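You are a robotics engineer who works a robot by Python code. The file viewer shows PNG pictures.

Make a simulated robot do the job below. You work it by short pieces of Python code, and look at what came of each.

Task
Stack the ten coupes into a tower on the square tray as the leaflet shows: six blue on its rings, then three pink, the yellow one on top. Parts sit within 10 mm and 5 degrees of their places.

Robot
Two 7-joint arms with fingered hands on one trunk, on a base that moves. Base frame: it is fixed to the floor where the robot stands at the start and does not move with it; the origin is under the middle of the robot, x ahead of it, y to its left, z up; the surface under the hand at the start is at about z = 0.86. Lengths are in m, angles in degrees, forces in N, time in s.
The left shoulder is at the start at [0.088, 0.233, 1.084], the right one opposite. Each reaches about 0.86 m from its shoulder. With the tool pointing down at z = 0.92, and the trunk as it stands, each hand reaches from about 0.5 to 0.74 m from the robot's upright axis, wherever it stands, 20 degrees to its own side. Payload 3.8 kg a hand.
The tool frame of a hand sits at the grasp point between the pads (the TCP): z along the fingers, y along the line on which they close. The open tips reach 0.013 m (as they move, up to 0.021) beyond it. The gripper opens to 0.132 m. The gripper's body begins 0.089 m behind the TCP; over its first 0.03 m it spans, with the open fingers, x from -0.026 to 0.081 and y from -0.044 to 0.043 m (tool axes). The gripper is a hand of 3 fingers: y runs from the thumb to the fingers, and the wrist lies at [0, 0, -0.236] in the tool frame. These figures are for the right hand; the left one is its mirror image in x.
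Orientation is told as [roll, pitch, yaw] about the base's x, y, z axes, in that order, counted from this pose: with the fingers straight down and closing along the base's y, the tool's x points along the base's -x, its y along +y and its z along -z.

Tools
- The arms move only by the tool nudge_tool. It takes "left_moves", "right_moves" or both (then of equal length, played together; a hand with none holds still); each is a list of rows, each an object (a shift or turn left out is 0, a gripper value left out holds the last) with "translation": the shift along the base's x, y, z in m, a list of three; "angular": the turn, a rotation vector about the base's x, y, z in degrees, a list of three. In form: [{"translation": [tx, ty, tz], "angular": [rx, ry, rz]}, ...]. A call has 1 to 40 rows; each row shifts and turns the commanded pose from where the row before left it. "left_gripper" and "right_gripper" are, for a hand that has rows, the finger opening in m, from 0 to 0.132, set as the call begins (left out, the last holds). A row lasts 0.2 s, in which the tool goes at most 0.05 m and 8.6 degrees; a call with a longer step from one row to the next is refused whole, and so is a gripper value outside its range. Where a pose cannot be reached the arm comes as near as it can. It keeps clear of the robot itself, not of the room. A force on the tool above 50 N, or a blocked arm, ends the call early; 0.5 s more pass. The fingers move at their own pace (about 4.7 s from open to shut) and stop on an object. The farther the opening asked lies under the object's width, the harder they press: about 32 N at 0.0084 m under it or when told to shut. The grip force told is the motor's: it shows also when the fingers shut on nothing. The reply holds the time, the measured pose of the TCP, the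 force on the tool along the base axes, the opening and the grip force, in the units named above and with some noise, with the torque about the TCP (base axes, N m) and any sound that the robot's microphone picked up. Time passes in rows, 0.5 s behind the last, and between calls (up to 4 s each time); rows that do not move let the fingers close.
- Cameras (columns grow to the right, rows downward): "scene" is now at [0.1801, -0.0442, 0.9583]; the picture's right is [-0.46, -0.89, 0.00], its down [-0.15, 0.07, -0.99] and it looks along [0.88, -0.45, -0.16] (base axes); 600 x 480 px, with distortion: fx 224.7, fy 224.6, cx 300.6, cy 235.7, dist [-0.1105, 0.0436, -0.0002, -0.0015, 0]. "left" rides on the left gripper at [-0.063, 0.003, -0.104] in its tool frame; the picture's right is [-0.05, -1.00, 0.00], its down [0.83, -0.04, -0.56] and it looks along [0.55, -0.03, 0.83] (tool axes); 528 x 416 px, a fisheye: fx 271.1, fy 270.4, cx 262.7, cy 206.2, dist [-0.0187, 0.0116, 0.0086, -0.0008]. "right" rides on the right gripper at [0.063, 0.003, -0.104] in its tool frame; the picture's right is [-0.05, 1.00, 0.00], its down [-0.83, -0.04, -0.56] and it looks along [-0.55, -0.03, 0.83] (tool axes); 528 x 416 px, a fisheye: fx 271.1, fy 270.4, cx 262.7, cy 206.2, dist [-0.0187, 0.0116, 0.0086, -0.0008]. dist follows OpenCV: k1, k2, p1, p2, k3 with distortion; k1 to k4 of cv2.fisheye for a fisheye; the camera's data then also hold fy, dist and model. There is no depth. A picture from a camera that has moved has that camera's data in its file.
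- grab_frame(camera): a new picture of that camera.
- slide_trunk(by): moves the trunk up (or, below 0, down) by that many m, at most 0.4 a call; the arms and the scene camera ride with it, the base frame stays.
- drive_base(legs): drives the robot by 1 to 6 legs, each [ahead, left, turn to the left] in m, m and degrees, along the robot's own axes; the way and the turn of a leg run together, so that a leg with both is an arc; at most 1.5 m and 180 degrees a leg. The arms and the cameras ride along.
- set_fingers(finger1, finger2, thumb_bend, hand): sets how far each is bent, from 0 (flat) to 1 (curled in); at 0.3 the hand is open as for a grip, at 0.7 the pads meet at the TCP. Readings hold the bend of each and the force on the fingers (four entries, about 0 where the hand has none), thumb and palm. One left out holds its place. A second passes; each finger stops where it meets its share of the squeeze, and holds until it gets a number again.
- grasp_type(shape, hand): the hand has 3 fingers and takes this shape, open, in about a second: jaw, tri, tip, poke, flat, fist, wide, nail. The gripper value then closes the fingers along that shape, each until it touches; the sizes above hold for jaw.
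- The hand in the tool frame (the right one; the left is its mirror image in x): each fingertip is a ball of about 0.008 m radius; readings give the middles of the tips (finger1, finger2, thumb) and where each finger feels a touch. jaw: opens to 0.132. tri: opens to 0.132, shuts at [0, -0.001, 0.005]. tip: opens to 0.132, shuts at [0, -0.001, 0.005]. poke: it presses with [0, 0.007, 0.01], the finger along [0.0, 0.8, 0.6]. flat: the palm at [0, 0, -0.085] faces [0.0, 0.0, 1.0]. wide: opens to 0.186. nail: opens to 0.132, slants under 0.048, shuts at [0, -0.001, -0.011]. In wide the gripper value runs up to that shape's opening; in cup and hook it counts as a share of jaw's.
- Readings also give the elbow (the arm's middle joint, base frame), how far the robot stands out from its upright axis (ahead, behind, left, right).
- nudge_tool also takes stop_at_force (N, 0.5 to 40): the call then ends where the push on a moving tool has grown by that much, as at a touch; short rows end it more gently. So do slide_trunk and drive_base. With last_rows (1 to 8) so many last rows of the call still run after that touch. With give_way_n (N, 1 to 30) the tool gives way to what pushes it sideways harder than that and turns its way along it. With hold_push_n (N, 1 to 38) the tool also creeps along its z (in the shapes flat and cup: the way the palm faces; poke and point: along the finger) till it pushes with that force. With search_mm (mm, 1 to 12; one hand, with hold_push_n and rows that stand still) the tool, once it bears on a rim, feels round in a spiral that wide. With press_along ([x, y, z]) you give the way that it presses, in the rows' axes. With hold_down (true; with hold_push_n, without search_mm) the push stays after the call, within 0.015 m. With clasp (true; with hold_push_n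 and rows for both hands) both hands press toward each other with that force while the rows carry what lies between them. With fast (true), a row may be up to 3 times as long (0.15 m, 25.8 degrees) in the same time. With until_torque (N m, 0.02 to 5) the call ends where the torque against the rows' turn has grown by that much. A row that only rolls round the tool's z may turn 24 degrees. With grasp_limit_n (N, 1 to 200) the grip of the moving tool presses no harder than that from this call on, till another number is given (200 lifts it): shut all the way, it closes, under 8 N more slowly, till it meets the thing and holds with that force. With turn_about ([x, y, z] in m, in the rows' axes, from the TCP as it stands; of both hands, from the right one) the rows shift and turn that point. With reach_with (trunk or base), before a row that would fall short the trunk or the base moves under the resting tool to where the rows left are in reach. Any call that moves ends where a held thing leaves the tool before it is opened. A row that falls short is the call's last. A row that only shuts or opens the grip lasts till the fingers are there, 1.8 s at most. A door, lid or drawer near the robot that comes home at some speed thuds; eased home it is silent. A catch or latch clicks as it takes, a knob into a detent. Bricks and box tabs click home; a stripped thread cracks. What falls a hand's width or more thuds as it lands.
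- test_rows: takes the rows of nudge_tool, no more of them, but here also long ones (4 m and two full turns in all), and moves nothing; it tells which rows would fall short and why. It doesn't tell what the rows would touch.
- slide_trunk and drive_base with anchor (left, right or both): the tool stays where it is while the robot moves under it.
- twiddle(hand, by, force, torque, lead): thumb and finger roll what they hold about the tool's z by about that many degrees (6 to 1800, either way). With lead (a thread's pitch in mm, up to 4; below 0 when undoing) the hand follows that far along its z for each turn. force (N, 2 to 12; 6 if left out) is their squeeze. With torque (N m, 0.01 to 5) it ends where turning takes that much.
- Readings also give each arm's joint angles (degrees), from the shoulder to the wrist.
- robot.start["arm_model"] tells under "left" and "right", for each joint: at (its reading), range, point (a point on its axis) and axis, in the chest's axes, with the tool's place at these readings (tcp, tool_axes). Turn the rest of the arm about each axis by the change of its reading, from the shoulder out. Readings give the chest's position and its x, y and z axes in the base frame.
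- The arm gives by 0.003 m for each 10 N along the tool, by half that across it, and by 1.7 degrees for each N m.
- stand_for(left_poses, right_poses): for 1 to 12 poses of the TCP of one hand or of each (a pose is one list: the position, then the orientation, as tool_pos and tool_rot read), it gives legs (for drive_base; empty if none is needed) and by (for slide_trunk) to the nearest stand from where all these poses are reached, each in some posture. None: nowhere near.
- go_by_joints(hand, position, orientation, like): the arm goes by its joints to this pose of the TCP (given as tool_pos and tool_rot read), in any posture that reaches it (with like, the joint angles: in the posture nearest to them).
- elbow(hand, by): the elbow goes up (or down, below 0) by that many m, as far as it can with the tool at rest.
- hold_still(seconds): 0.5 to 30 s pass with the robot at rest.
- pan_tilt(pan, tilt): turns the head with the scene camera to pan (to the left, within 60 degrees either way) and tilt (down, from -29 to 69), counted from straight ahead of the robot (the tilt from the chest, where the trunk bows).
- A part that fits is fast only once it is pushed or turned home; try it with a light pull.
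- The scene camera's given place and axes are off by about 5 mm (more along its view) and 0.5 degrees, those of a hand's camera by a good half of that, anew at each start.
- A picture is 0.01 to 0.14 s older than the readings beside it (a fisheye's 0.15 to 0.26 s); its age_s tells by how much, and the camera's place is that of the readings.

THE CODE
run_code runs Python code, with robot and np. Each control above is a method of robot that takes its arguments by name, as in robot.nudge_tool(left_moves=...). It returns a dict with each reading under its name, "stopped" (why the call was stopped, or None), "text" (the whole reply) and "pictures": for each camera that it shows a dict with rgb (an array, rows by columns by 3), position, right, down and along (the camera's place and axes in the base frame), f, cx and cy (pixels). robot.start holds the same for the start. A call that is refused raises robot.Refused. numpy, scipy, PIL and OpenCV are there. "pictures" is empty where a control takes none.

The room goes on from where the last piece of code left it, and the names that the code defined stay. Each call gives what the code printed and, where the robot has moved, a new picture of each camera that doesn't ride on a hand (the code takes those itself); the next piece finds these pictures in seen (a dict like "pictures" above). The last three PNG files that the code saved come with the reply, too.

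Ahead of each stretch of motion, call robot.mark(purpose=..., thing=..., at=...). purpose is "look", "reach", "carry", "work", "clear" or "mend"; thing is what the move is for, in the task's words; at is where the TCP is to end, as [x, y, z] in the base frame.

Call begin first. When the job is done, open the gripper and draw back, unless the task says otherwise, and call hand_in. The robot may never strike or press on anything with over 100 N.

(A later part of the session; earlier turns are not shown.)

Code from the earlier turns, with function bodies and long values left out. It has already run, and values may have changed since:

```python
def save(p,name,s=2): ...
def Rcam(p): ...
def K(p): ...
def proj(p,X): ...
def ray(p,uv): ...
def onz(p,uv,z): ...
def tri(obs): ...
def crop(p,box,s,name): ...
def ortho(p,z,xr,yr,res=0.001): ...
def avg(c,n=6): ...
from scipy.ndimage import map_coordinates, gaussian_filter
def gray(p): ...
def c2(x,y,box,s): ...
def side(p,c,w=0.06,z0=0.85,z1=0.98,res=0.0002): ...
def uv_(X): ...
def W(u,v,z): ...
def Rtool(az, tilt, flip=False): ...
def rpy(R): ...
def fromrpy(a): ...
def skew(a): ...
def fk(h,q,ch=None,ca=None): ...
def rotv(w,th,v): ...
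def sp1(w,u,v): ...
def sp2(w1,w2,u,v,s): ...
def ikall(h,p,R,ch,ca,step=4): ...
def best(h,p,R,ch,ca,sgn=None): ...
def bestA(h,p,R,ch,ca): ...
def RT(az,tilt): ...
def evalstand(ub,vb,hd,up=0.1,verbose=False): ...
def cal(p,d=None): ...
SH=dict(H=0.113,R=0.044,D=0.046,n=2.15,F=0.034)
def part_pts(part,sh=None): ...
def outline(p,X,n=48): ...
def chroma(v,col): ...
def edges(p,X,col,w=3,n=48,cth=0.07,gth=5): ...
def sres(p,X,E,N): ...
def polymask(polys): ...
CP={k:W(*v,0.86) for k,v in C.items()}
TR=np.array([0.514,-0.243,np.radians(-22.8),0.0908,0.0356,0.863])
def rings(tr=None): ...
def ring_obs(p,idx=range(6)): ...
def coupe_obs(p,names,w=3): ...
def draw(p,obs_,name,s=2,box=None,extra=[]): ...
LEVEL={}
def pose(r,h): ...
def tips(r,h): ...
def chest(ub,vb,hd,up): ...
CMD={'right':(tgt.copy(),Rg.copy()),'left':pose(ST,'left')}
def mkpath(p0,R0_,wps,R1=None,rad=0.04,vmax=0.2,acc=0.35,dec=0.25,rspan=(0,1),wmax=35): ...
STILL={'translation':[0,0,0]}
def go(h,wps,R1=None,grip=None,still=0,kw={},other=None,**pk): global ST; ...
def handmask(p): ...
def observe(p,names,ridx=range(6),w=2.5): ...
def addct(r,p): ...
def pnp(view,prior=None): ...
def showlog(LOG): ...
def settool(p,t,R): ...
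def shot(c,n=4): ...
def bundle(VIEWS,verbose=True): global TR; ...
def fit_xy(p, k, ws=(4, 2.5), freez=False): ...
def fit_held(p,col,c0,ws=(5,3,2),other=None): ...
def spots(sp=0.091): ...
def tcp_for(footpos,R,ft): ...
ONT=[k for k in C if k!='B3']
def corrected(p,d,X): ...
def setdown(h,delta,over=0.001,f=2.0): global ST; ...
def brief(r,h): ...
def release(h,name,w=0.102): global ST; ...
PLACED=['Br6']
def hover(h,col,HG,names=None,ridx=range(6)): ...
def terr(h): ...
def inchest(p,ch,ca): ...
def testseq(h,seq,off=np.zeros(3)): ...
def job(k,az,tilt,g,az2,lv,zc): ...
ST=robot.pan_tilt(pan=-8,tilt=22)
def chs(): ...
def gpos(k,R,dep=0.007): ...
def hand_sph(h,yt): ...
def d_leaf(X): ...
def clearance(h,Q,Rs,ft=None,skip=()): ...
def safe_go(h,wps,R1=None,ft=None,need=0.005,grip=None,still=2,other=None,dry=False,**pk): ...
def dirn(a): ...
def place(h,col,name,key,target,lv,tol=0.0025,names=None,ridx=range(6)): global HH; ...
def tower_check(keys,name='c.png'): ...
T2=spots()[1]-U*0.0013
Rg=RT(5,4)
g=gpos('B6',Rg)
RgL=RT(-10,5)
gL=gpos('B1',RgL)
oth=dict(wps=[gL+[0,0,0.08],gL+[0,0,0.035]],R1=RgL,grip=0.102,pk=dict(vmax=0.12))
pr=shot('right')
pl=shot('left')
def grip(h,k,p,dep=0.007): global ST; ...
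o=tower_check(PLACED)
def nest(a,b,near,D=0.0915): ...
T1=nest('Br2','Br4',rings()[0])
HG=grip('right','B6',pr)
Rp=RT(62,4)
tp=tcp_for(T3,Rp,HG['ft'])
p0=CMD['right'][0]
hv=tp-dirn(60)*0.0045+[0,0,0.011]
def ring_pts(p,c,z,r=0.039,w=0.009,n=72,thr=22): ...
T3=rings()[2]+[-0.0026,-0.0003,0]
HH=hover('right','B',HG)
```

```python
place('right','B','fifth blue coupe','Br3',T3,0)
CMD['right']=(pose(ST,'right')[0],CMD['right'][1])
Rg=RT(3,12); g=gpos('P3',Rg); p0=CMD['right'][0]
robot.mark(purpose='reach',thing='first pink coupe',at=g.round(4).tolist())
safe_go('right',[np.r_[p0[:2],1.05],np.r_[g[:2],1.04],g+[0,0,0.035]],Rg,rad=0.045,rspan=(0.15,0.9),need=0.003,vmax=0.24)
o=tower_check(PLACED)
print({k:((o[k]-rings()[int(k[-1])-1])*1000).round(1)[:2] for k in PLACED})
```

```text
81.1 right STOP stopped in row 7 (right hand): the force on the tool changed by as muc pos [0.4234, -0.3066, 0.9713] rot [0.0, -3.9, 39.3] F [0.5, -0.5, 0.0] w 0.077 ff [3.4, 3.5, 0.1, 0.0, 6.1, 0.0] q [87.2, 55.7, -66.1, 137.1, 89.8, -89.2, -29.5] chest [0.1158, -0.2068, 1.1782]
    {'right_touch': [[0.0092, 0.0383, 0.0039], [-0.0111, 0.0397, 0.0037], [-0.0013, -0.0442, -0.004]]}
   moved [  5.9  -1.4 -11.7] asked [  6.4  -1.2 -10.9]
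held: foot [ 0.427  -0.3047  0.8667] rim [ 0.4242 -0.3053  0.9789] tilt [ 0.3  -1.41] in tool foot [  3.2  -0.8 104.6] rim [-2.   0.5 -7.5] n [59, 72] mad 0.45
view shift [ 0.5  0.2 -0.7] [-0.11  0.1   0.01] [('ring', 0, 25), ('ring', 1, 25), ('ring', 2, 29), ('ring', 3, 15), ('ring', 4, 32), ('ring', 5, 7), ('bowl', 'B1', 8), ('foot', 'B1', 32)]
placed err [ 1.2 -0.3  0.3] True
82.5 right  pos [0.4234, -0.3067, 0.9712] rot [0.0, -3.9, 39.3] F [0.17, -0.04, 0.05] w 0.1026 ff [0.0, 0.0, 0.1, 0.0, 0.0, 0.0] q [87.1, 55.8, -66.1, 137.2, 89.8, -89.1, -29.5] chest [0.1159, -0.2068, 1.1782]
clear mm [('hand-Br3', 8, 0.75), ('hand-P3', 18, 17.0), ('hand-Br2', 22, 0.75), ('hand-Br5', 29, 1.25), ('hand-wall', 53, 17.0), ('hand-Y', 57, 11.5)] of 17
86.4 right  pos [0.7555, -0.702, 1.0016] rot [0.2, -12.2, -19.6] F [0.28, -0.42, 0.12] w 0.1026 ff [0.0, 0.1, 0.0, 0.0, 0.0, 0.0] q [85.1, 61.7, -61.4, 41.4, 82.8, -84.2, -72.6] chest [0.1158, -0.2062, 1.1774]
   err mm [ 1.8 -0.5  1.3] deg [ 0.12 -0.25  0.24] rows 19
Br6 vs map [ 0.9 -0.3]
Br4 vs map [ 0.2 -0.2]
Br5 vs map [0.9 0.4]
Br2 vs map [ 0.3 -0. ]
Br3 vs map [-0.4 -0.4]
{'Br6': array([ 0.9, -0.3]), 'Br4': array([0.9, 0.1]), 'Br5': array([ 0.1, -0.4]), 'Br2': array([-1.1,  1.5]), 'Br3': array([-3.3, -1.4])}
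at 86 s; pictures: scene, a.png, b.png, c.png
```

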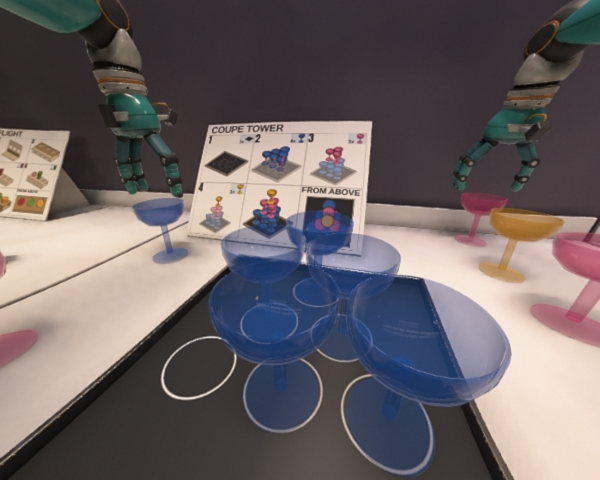

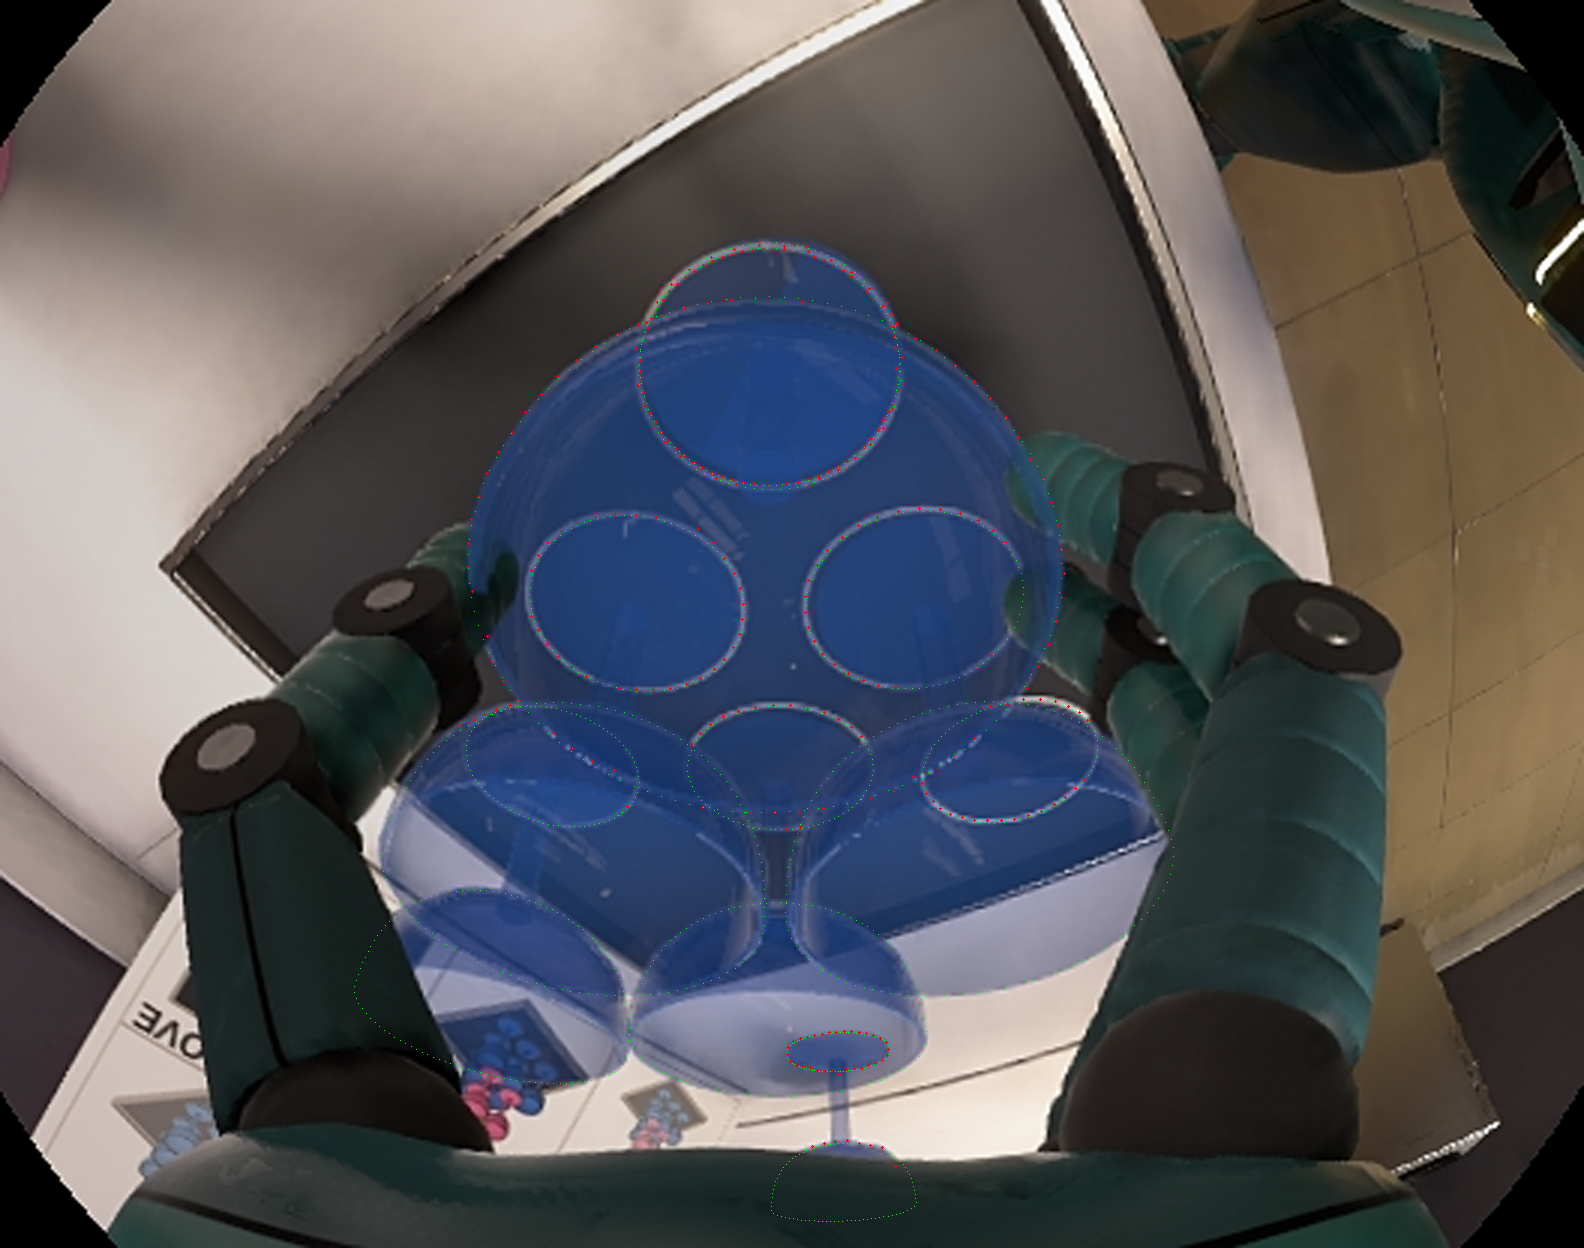

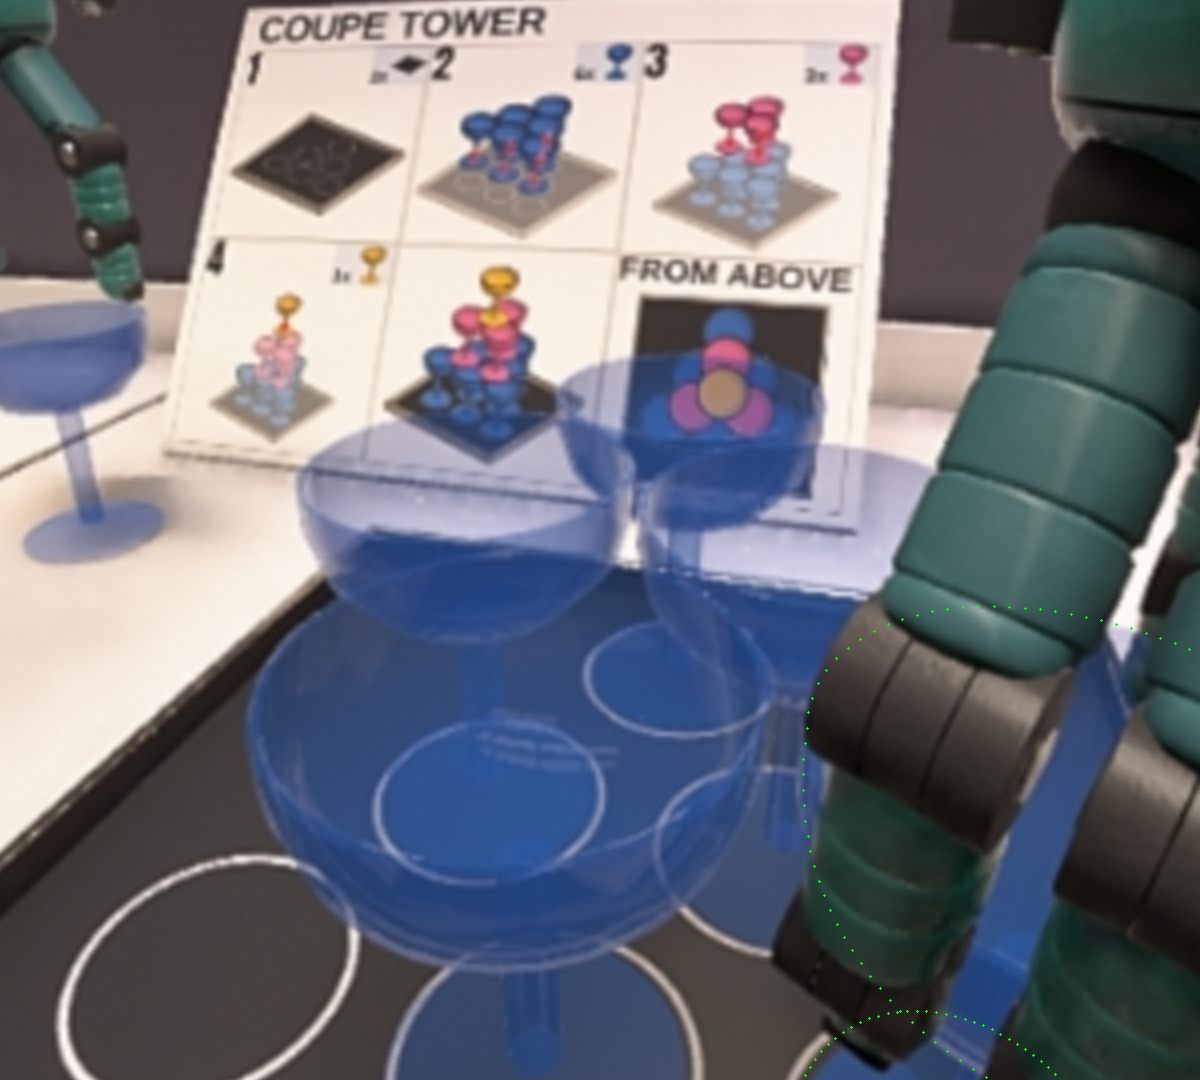

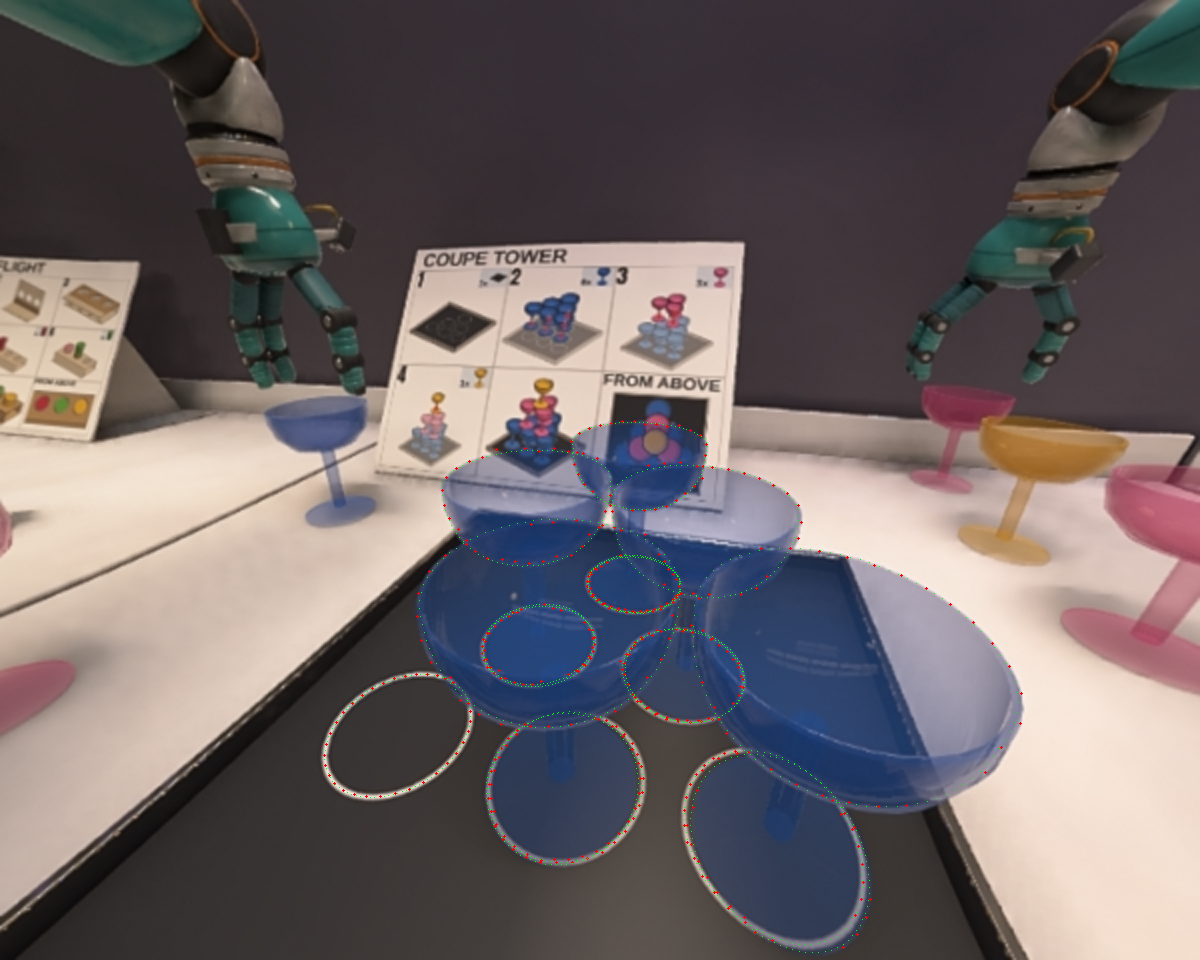

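```python
pl=shot('left')
robot.mark(purpose='reach',thing='sixth blue coupe',at=gL.round(4).tolist())
HG=grip('left','B1',pl); ONT.remove('B1')
T1=nest('Br2','Br4',rings()[0],0.0912); print((T1-rings()[0])*1000)
Rp=RT(-55,5); tp=tcp_for(T1,Rp,HG['ft'])
robot.mark(purpose='carry',thing='sixth blue coupe',at=tp.round(4).tolist())
p0=CMD['left'][0]; hv=tp-dirn(-60)*0.0045+[0,0,0.011]; zc=1.025
safe_go('left',[np.r_[p0[:2],zc],W(0.53,0.15,zc),np.r_[hv[:2],zc],hv],Rp,HG['ft'],rad=[0.035,0.08,0.035],rspan=(0.1,0.85),vmax=0.2)
HH=hover('left','B',HG); print((T1-HH['fw'])*1000)
```

```text
down [-0.0001  0.0015 -0.0351]
87.6 left  pos [0.7675, -0.0055, 0.9634] rot [0.1, -5.0, -32.5] F [0.2, -0.4, -0.3] w 0.0996 ff [0.0, 0.0, 0.1, 0.0, 0.0, 0.1] q [94.9, 40.2, -76.6, 47.8, -85.1, 83.6, -95.4] chest [0.1158, -0.2063, 1.1774]
   err mm [ 0.2 -0.5 -1.8] deg [ 0.08 -0.05  0.31] rows 4
89.6 left  pos [0.7676, -0.0056, 0.9635] rot [0.1, -5.1, -32.5] F [-0.05, 0.19, 0.07] w 0.078 ff [2.9, 2.5, 0.1, 0.1, 5.1, 0.0] q [94.9, 40.2, -76.6, 47.9, -85.1, 83.6, -95.3] chest [0.1158, -0.2063, 1.1773]
    {'left_touch': [[-0.011, 0.0403, 0.0036], [0.0095, 0.0385, 0.0053], [-0.0003, -0.0428, -0.0035]]}
held: foot [ 0.7681 -0.0062  0.8609] rim [ 0.7685 -0.0066  0.9731] tilt [0.21 0.2 ] in tool foot [  8.4  -0.4 102.3] rim [-2.1 -0.4 -9.4] n [71, 69] mad 0.24
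[0.78360308 2.38355059 0.        ]
clear mm [('held-Br2', 8, 14.0), ('held-Br4', 9, 14.0), ('held-trayrim', 22, 13.25), ('hand-Br4', 24, 13.5), ('hand-Br2', 26, 13.25), ('held-leaflet', 40, 0.0)] of 14
93.0 left  pos [0.4996, -0.1324, 0.9805] rot [0.2, -5.3, -77.6] F [0.03, -0.39, -1.04] w 0.0776 ff [3.1, 2.7, 0.1, 0.0, 5.5, 0.0] q [93.8, 53.8, -72.5, 119.5, -85.7, 82.5, -81.9] chest [0.1154, -0.2063, 1.1777]
    {'left_touch': [[-0.0112, 0.0395, 0.0037], [0.0099, 0.0388, 0.0053], [-0.0007, -0.0427, -0.0037]]}
   err mm [ 0.4 -1.5  1. ] deg [-0.25 -0.26  0.22] rows 16
held: foot [ 0.4994 -0.1336  0.8777] rim [ 0.4995 -0.1336  0.9899] tilt [-0.04  0.06] in tool foot [  8.3  -0.8 102.5] rim [-2.  -0.3 -9.3] n [68, 48] mad 0.29
view shift [-0.6  0.6 -1.7] [-0.05  0.08  0.03] [('ring', 0, 14), ('ring', 1, 24), ('ring', 2, 10), ('ring', 3, 14), ('bowl', 'P1', 18), ('foot', 'P1', 32)]
[  1.02947581  -2.87092363 -10.20530494]
at 93 s; pictures: scene, a.png, b.png
```

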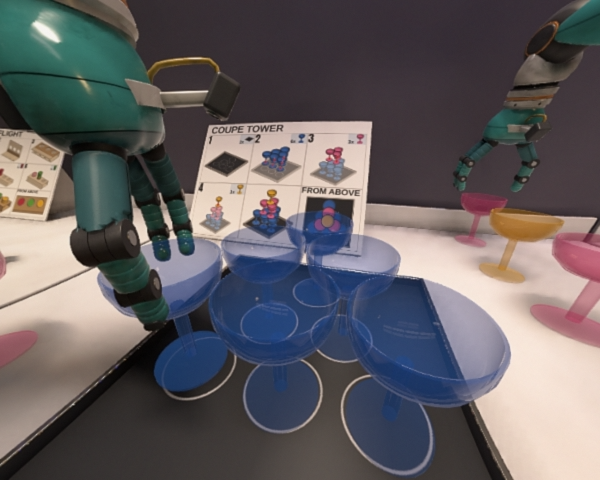

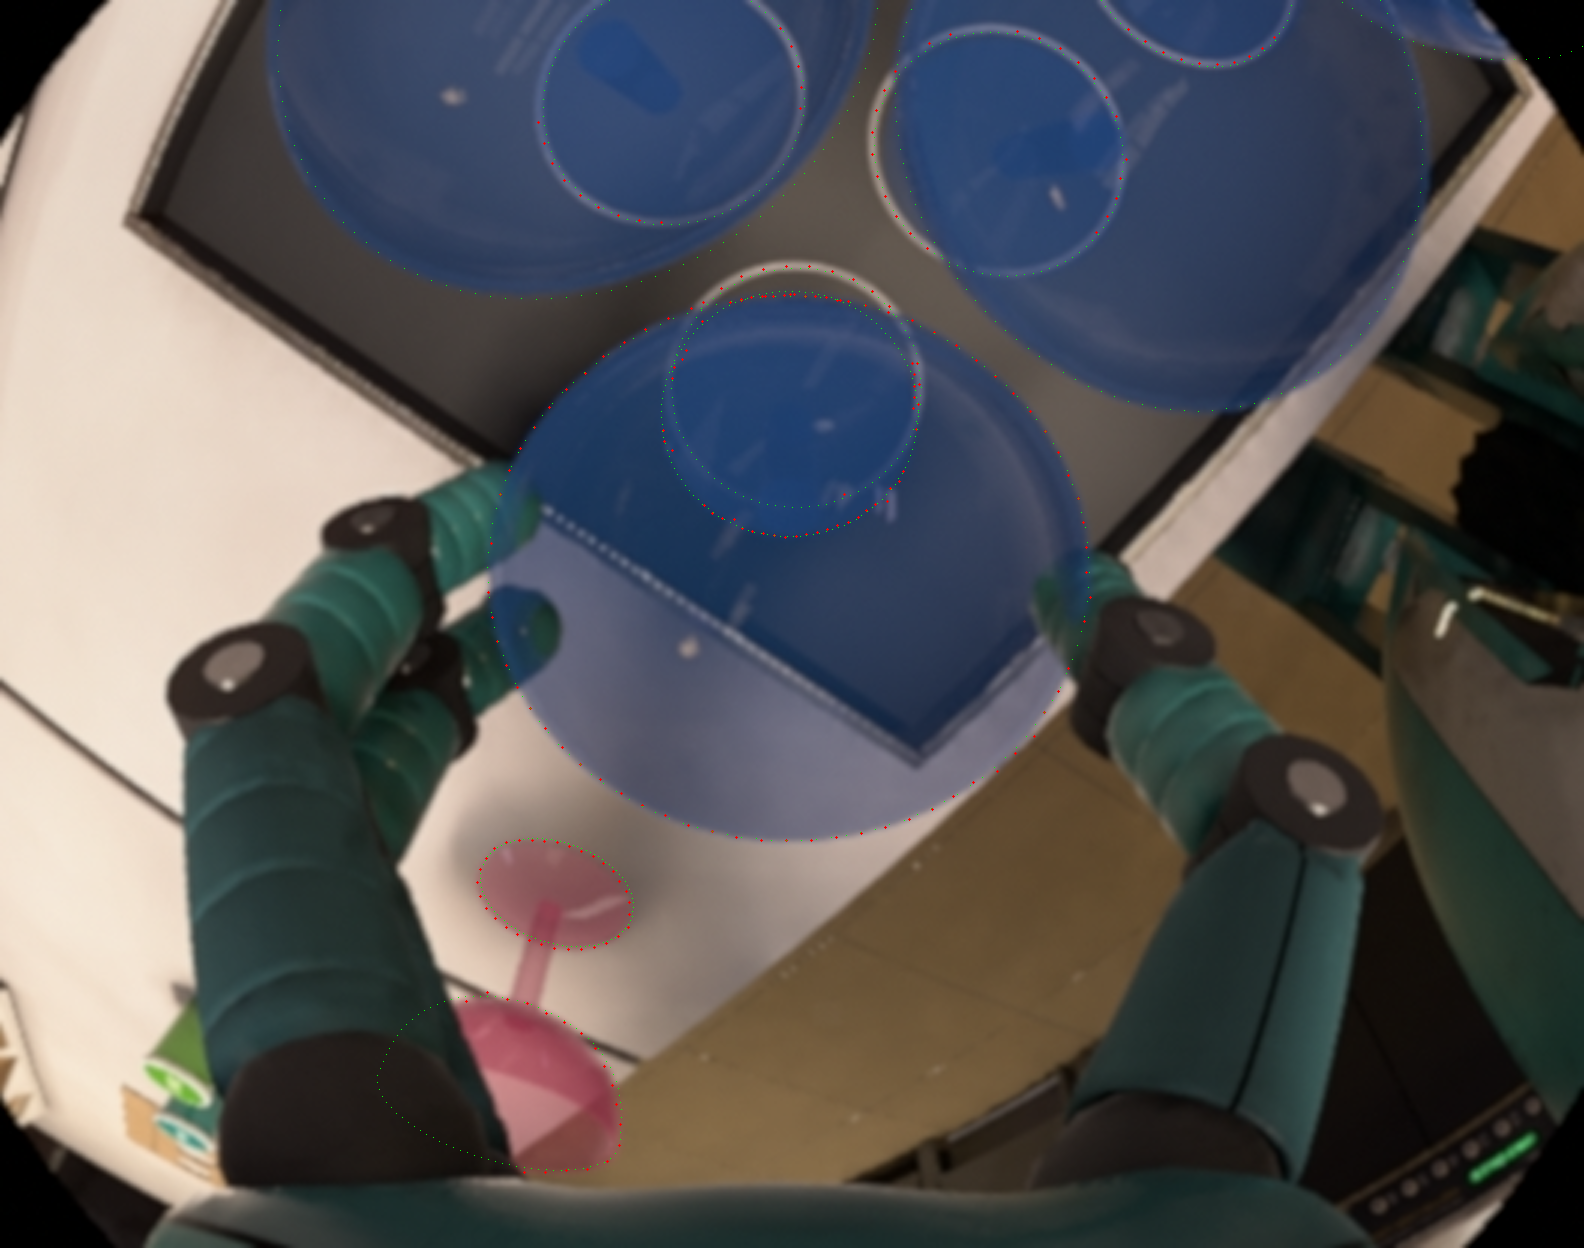

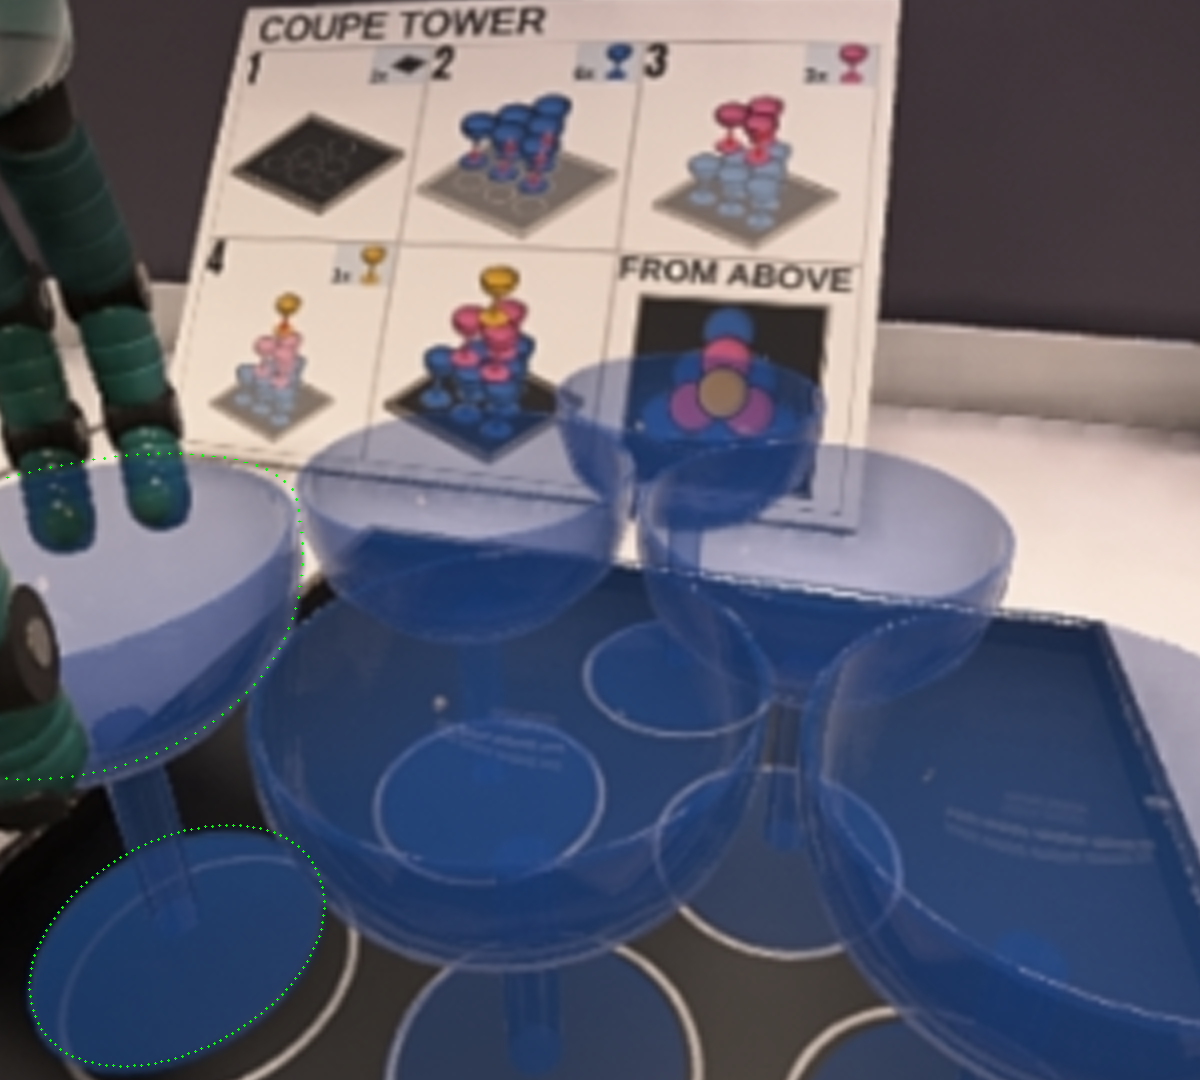

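```python
place('left','B','sixth blue coupe','Br1',T1+[0,0.0004,0],0)
CMD['left']=(pose(ST,'left')[0],CMD['left'][1])
RgL=RT(-25,0); gL=gpos('P1',RgL); p0=CMD['left'][0]
robot.mark(purpose='reach',thing='second pink coupe',at=gL.round(4).tolist())
safe_go('left',[np.r_[p0[:2],1.045],np.r_[gL[:2],1.04],gL+[0,0,0.035]],RgL,rad=0.04,rspan=(0.2,0.9),need=0.003,vmax=0.24)
o=tower_check(PLACED)
print({k:((o[k]-rings()[int(k[-1])-1])*1000).round(1)[:2] for k in PLACED})
pr=shot('right'); print(fit_xy(pr,'P3'),CP['P3']); draw(*observe(pr,ONT),'b.png',2)
```

```text
95.0 left STOP stopped in row 7 (left hand): the force on the tool changed by as much pos [0.5002, -0.1337, 0.9705] rot [0.2, -5.3, -77.6] F [-0.3, 0.2, 0.3] w 0.0776 ff [3.1, 2.6, 0.0, 0.1, 5.8, 0.0] q [93.0, 52.9, -73.2, 119.2, -87.2, 81.9, -81.6] chest [0.1153, -0.2063, 1.1777]
    {'left_touch': [[-0.0107, 0.0403, 0.0036], [0.0095, 0.0394, 0.0047], [-0.001, -0.0426, -0.0046]]}
   moved [  0.6  -1.3 -10. ] asked [  1.3  -3.6 -10.2]
held: foot [ 0.4992 -0.137   0.8684] rim [ 0.5003 -0.1348  0.9806] tilt [-1.1   0.54] in tool foot [  6.5  -2.  101.9] rim [ -2.   -0.1 -10. ] n [67, 70] mad 0.4
view shift [-0.8 -1.2 -2.1] [-0.02  0.04  0.  ] [('ring', 0, 15), ('ring', 1, 22), ('ring', 2, 11), ('ring', 3, 13), ('bowl', 'P1', 16), ('foot', 'P1', 32)]
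placed err [-1.2 -2.7  0.5] True
Traceback (most recent call last):
  File "code36", line 2, in <module>
    place('left','B','sixth blue coupe','Br1',T1+[0,0.0004,0],0)
    ~~~~~^^^^^^^^^^^^^^^^^^^^^^^^^^^^^^^^^^^^^^^^^^^^^^^^^^^^^^^
  File "code29", line 7, in place
    assert touched and np.linalg.norm(e[:2])<tol and abs(e[2])<0.002
           ^^^^^^^^^^^^^^^^^^^^^^^^^^^^^^^^^^^^^^^^^^^^^^^^^^^^^^^^^
AssertionError
at 95 s; pictures: scene, a.png, b.png
```

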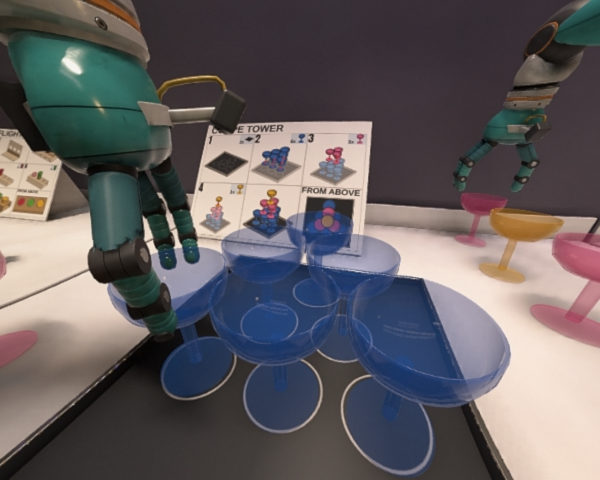

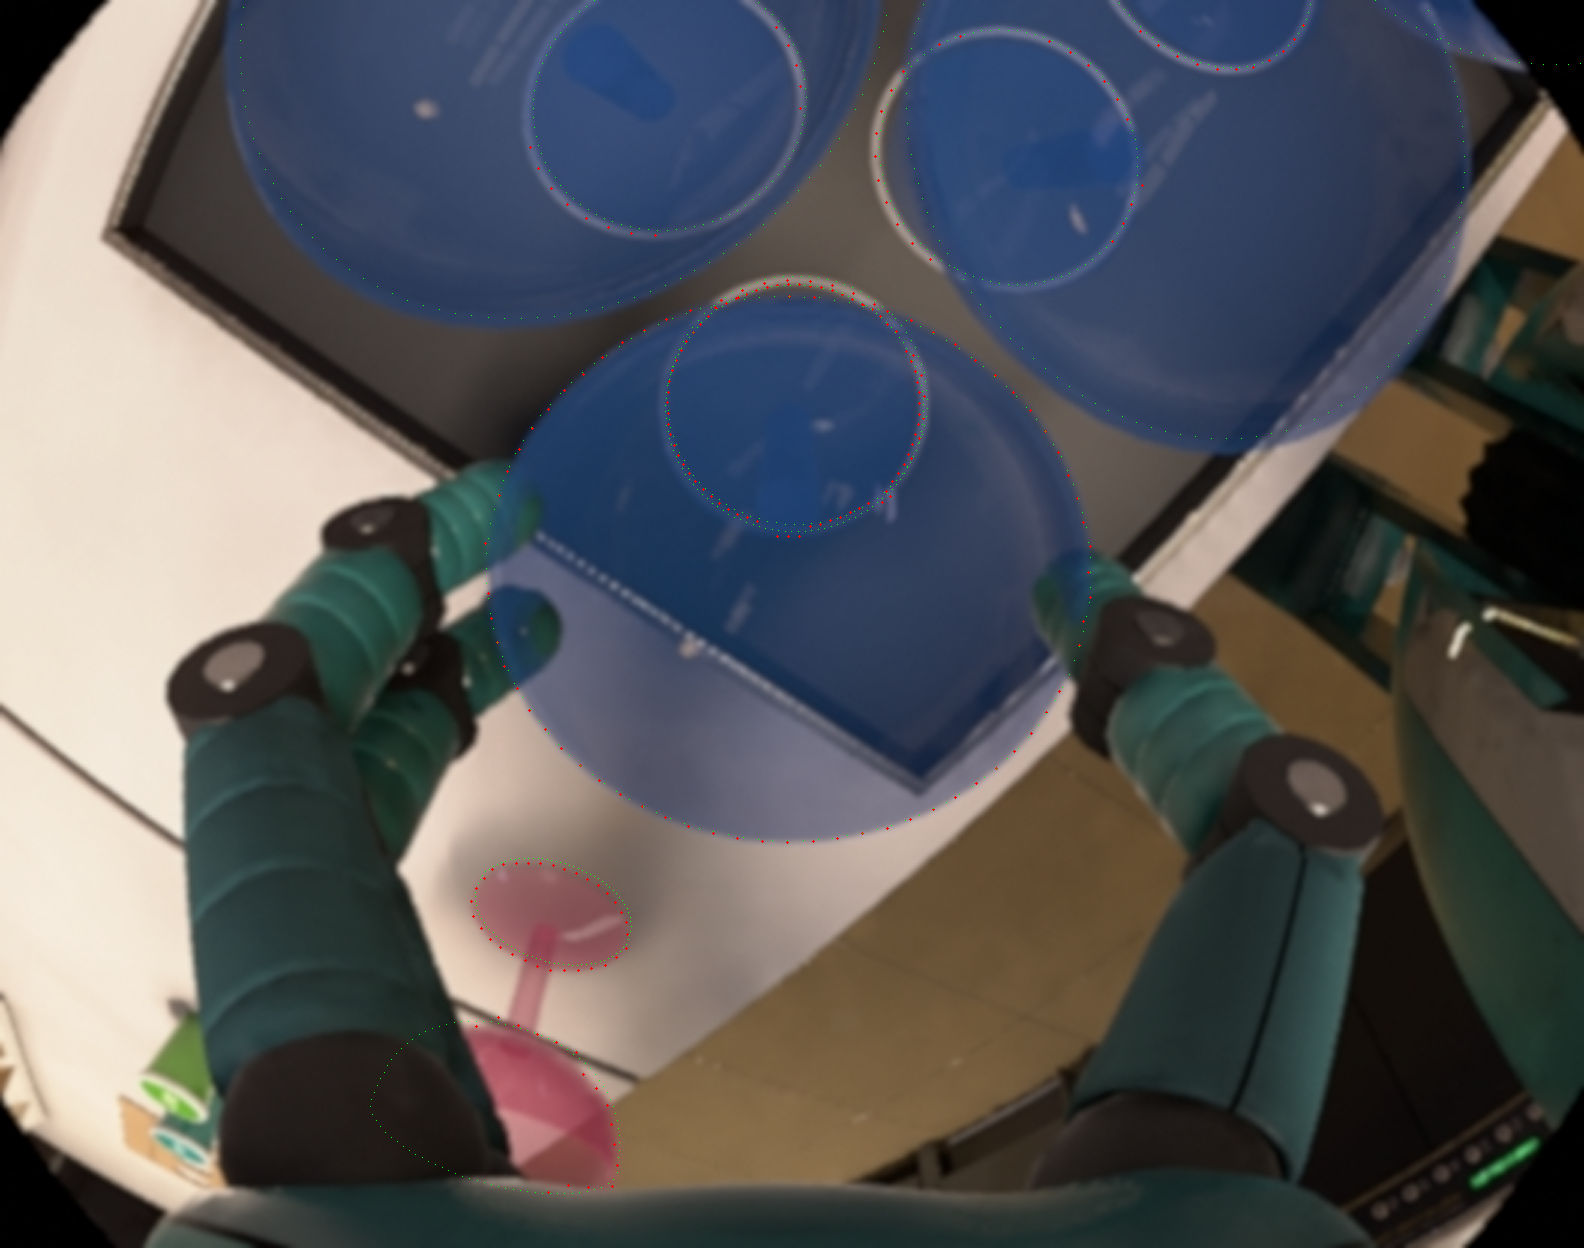

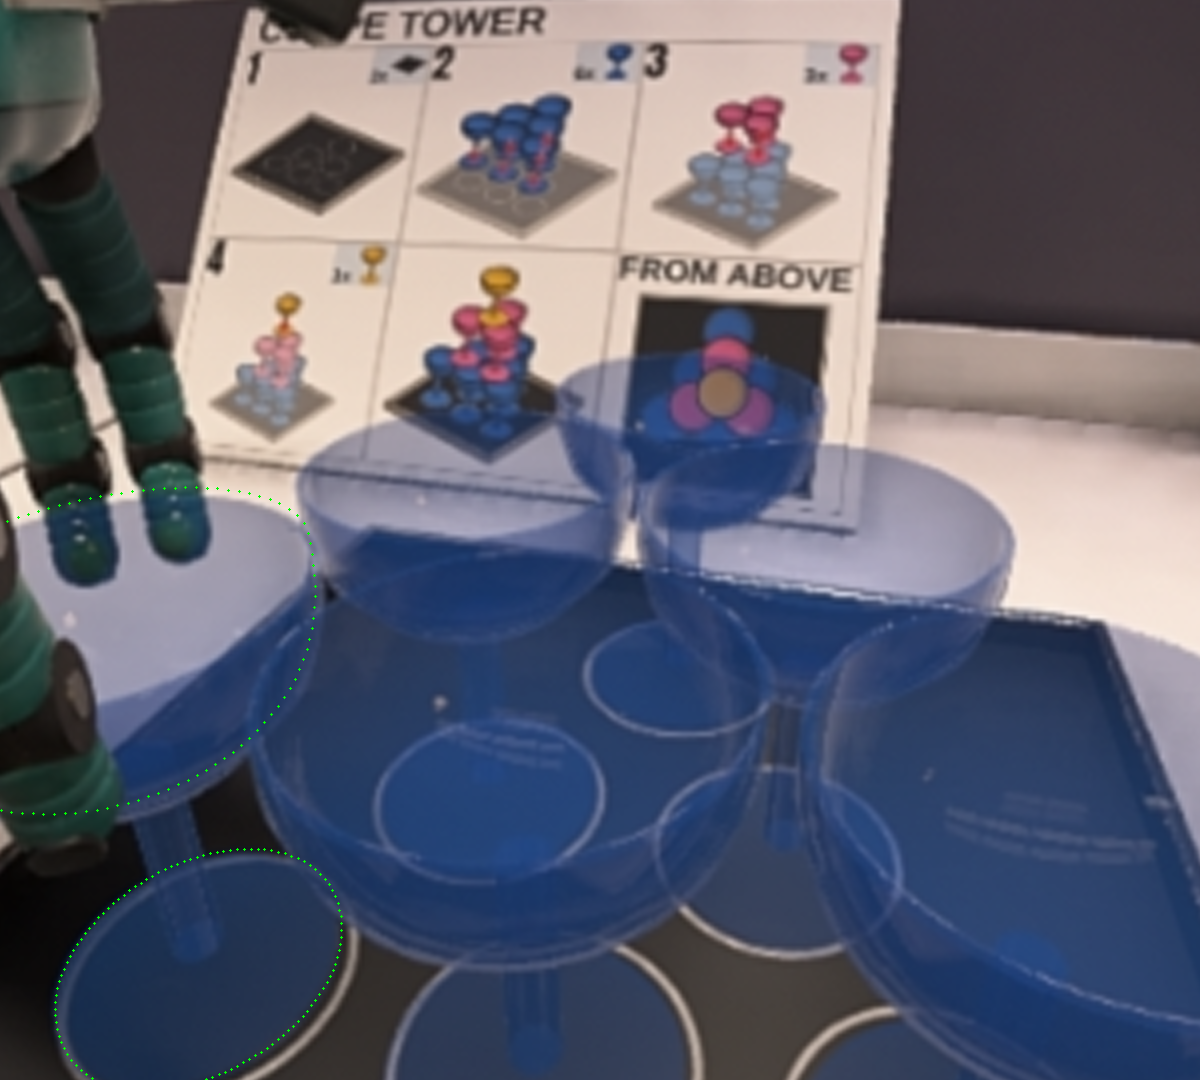

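```python
CP['Br1']=np.r_[HH['rw'][:2],TR[5]]; LEVEL['Br1']=0; PLACED.append('Br1'); print((CP['Br1']-rings()[0])*1000)
release('left','sixth blue coupe')
CMD['left']=(pose(ST,'left')[0],CMD['left'][1])
RgL=RT(-25,0); gL=gpos('P1',RgL); p0=CMD['left'][0]
robot.mark(purpose='reach',thing='second pink coupe',at=gL.round(4).tolist())
safe_go('left',[np.r_[p0[:2],1.05],np.r_[gL[:2],1.04],gL+[0,0,0.035]],RgL,rad=0.04,rspan=(0.2,0.9),need=0.003,vmax=0.24)
o=tower_check(PLACED)
print({k:((o[k]-rings()[int(k[-1])-1])*1000).round(1)[:2] for k in PLACED})
pr=shot('right'); print(fit_xy(pr,'P3'),CP['P3']); draw(*observe(pr,ONT),'b.png',2)
```

```text
[0.73498477 2.3420358  0.        ]
96.4 left  pos [0.5003, -0.1337, 0.9704] rot [0.2, -5.3, -77.6] F [0.06, -0.04, 0.22] w 0.0998 ff [0.0, 0.0, 0.0, 0.1, 0.0, 0.0] q [93.0, 52.9, -73.2, 119.2, -87.1, 81.9, -81.6] chest [0.1154, -0.2063, 1.1777]
clear mm [('hand-Br1', 6, 1.25), ('hand-P1', 19, 11.0), ('hand-Br2', 23, 1.25), ('hand-Br4', 24, 1.25), ('hand-Br5', 98, 0.0), ('hand-Br6', 100, 0.0)] of 11
99.1 left  pos [0.5415, 0.093, 1.001] rot [-0.2, -0.1, -47.5] F [0.28, -0.04, 0.27] w 0.0999 ff [0.0, 0.2, 0.0, 0.0, 0.1, 0.0] q [87.0, 83.1, -71.2, 113.2, -79.8, 86.4, -87.9] chest [0.1158, -0.2062, 1.1789]
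   err mm [-0.4 -0.3  0.6] deg [-0.21  0.08  0.3 ] rows 13
Br6 vs map [ 0.7 -0.2]
Br4 vs map [ 0.3 -0.2]
Br5 vs map [0.9 0.4]
Br2 vs map [ 0.4 -0. ]
Br3 vs map [-0.5 -0.2]
Br1 vs map [-0.6 -0.2]
{'Br6': array([ 0.7, -0.2]), 'Br4': array([1. , 0.1]), 'Br5': array([ 0.1, -0.4]), 'Br2': array([-1. ,  1.5]), 'Br3': array([-3.4, -1.2]), 'Br1': array([0.2, 2.1])}
[ 0.755477   -0.70049838  0.86015318] [ 0.75454184 -0.70181716  0.86015318]
at 99 s; pictures: scene, c.png, b.png
```

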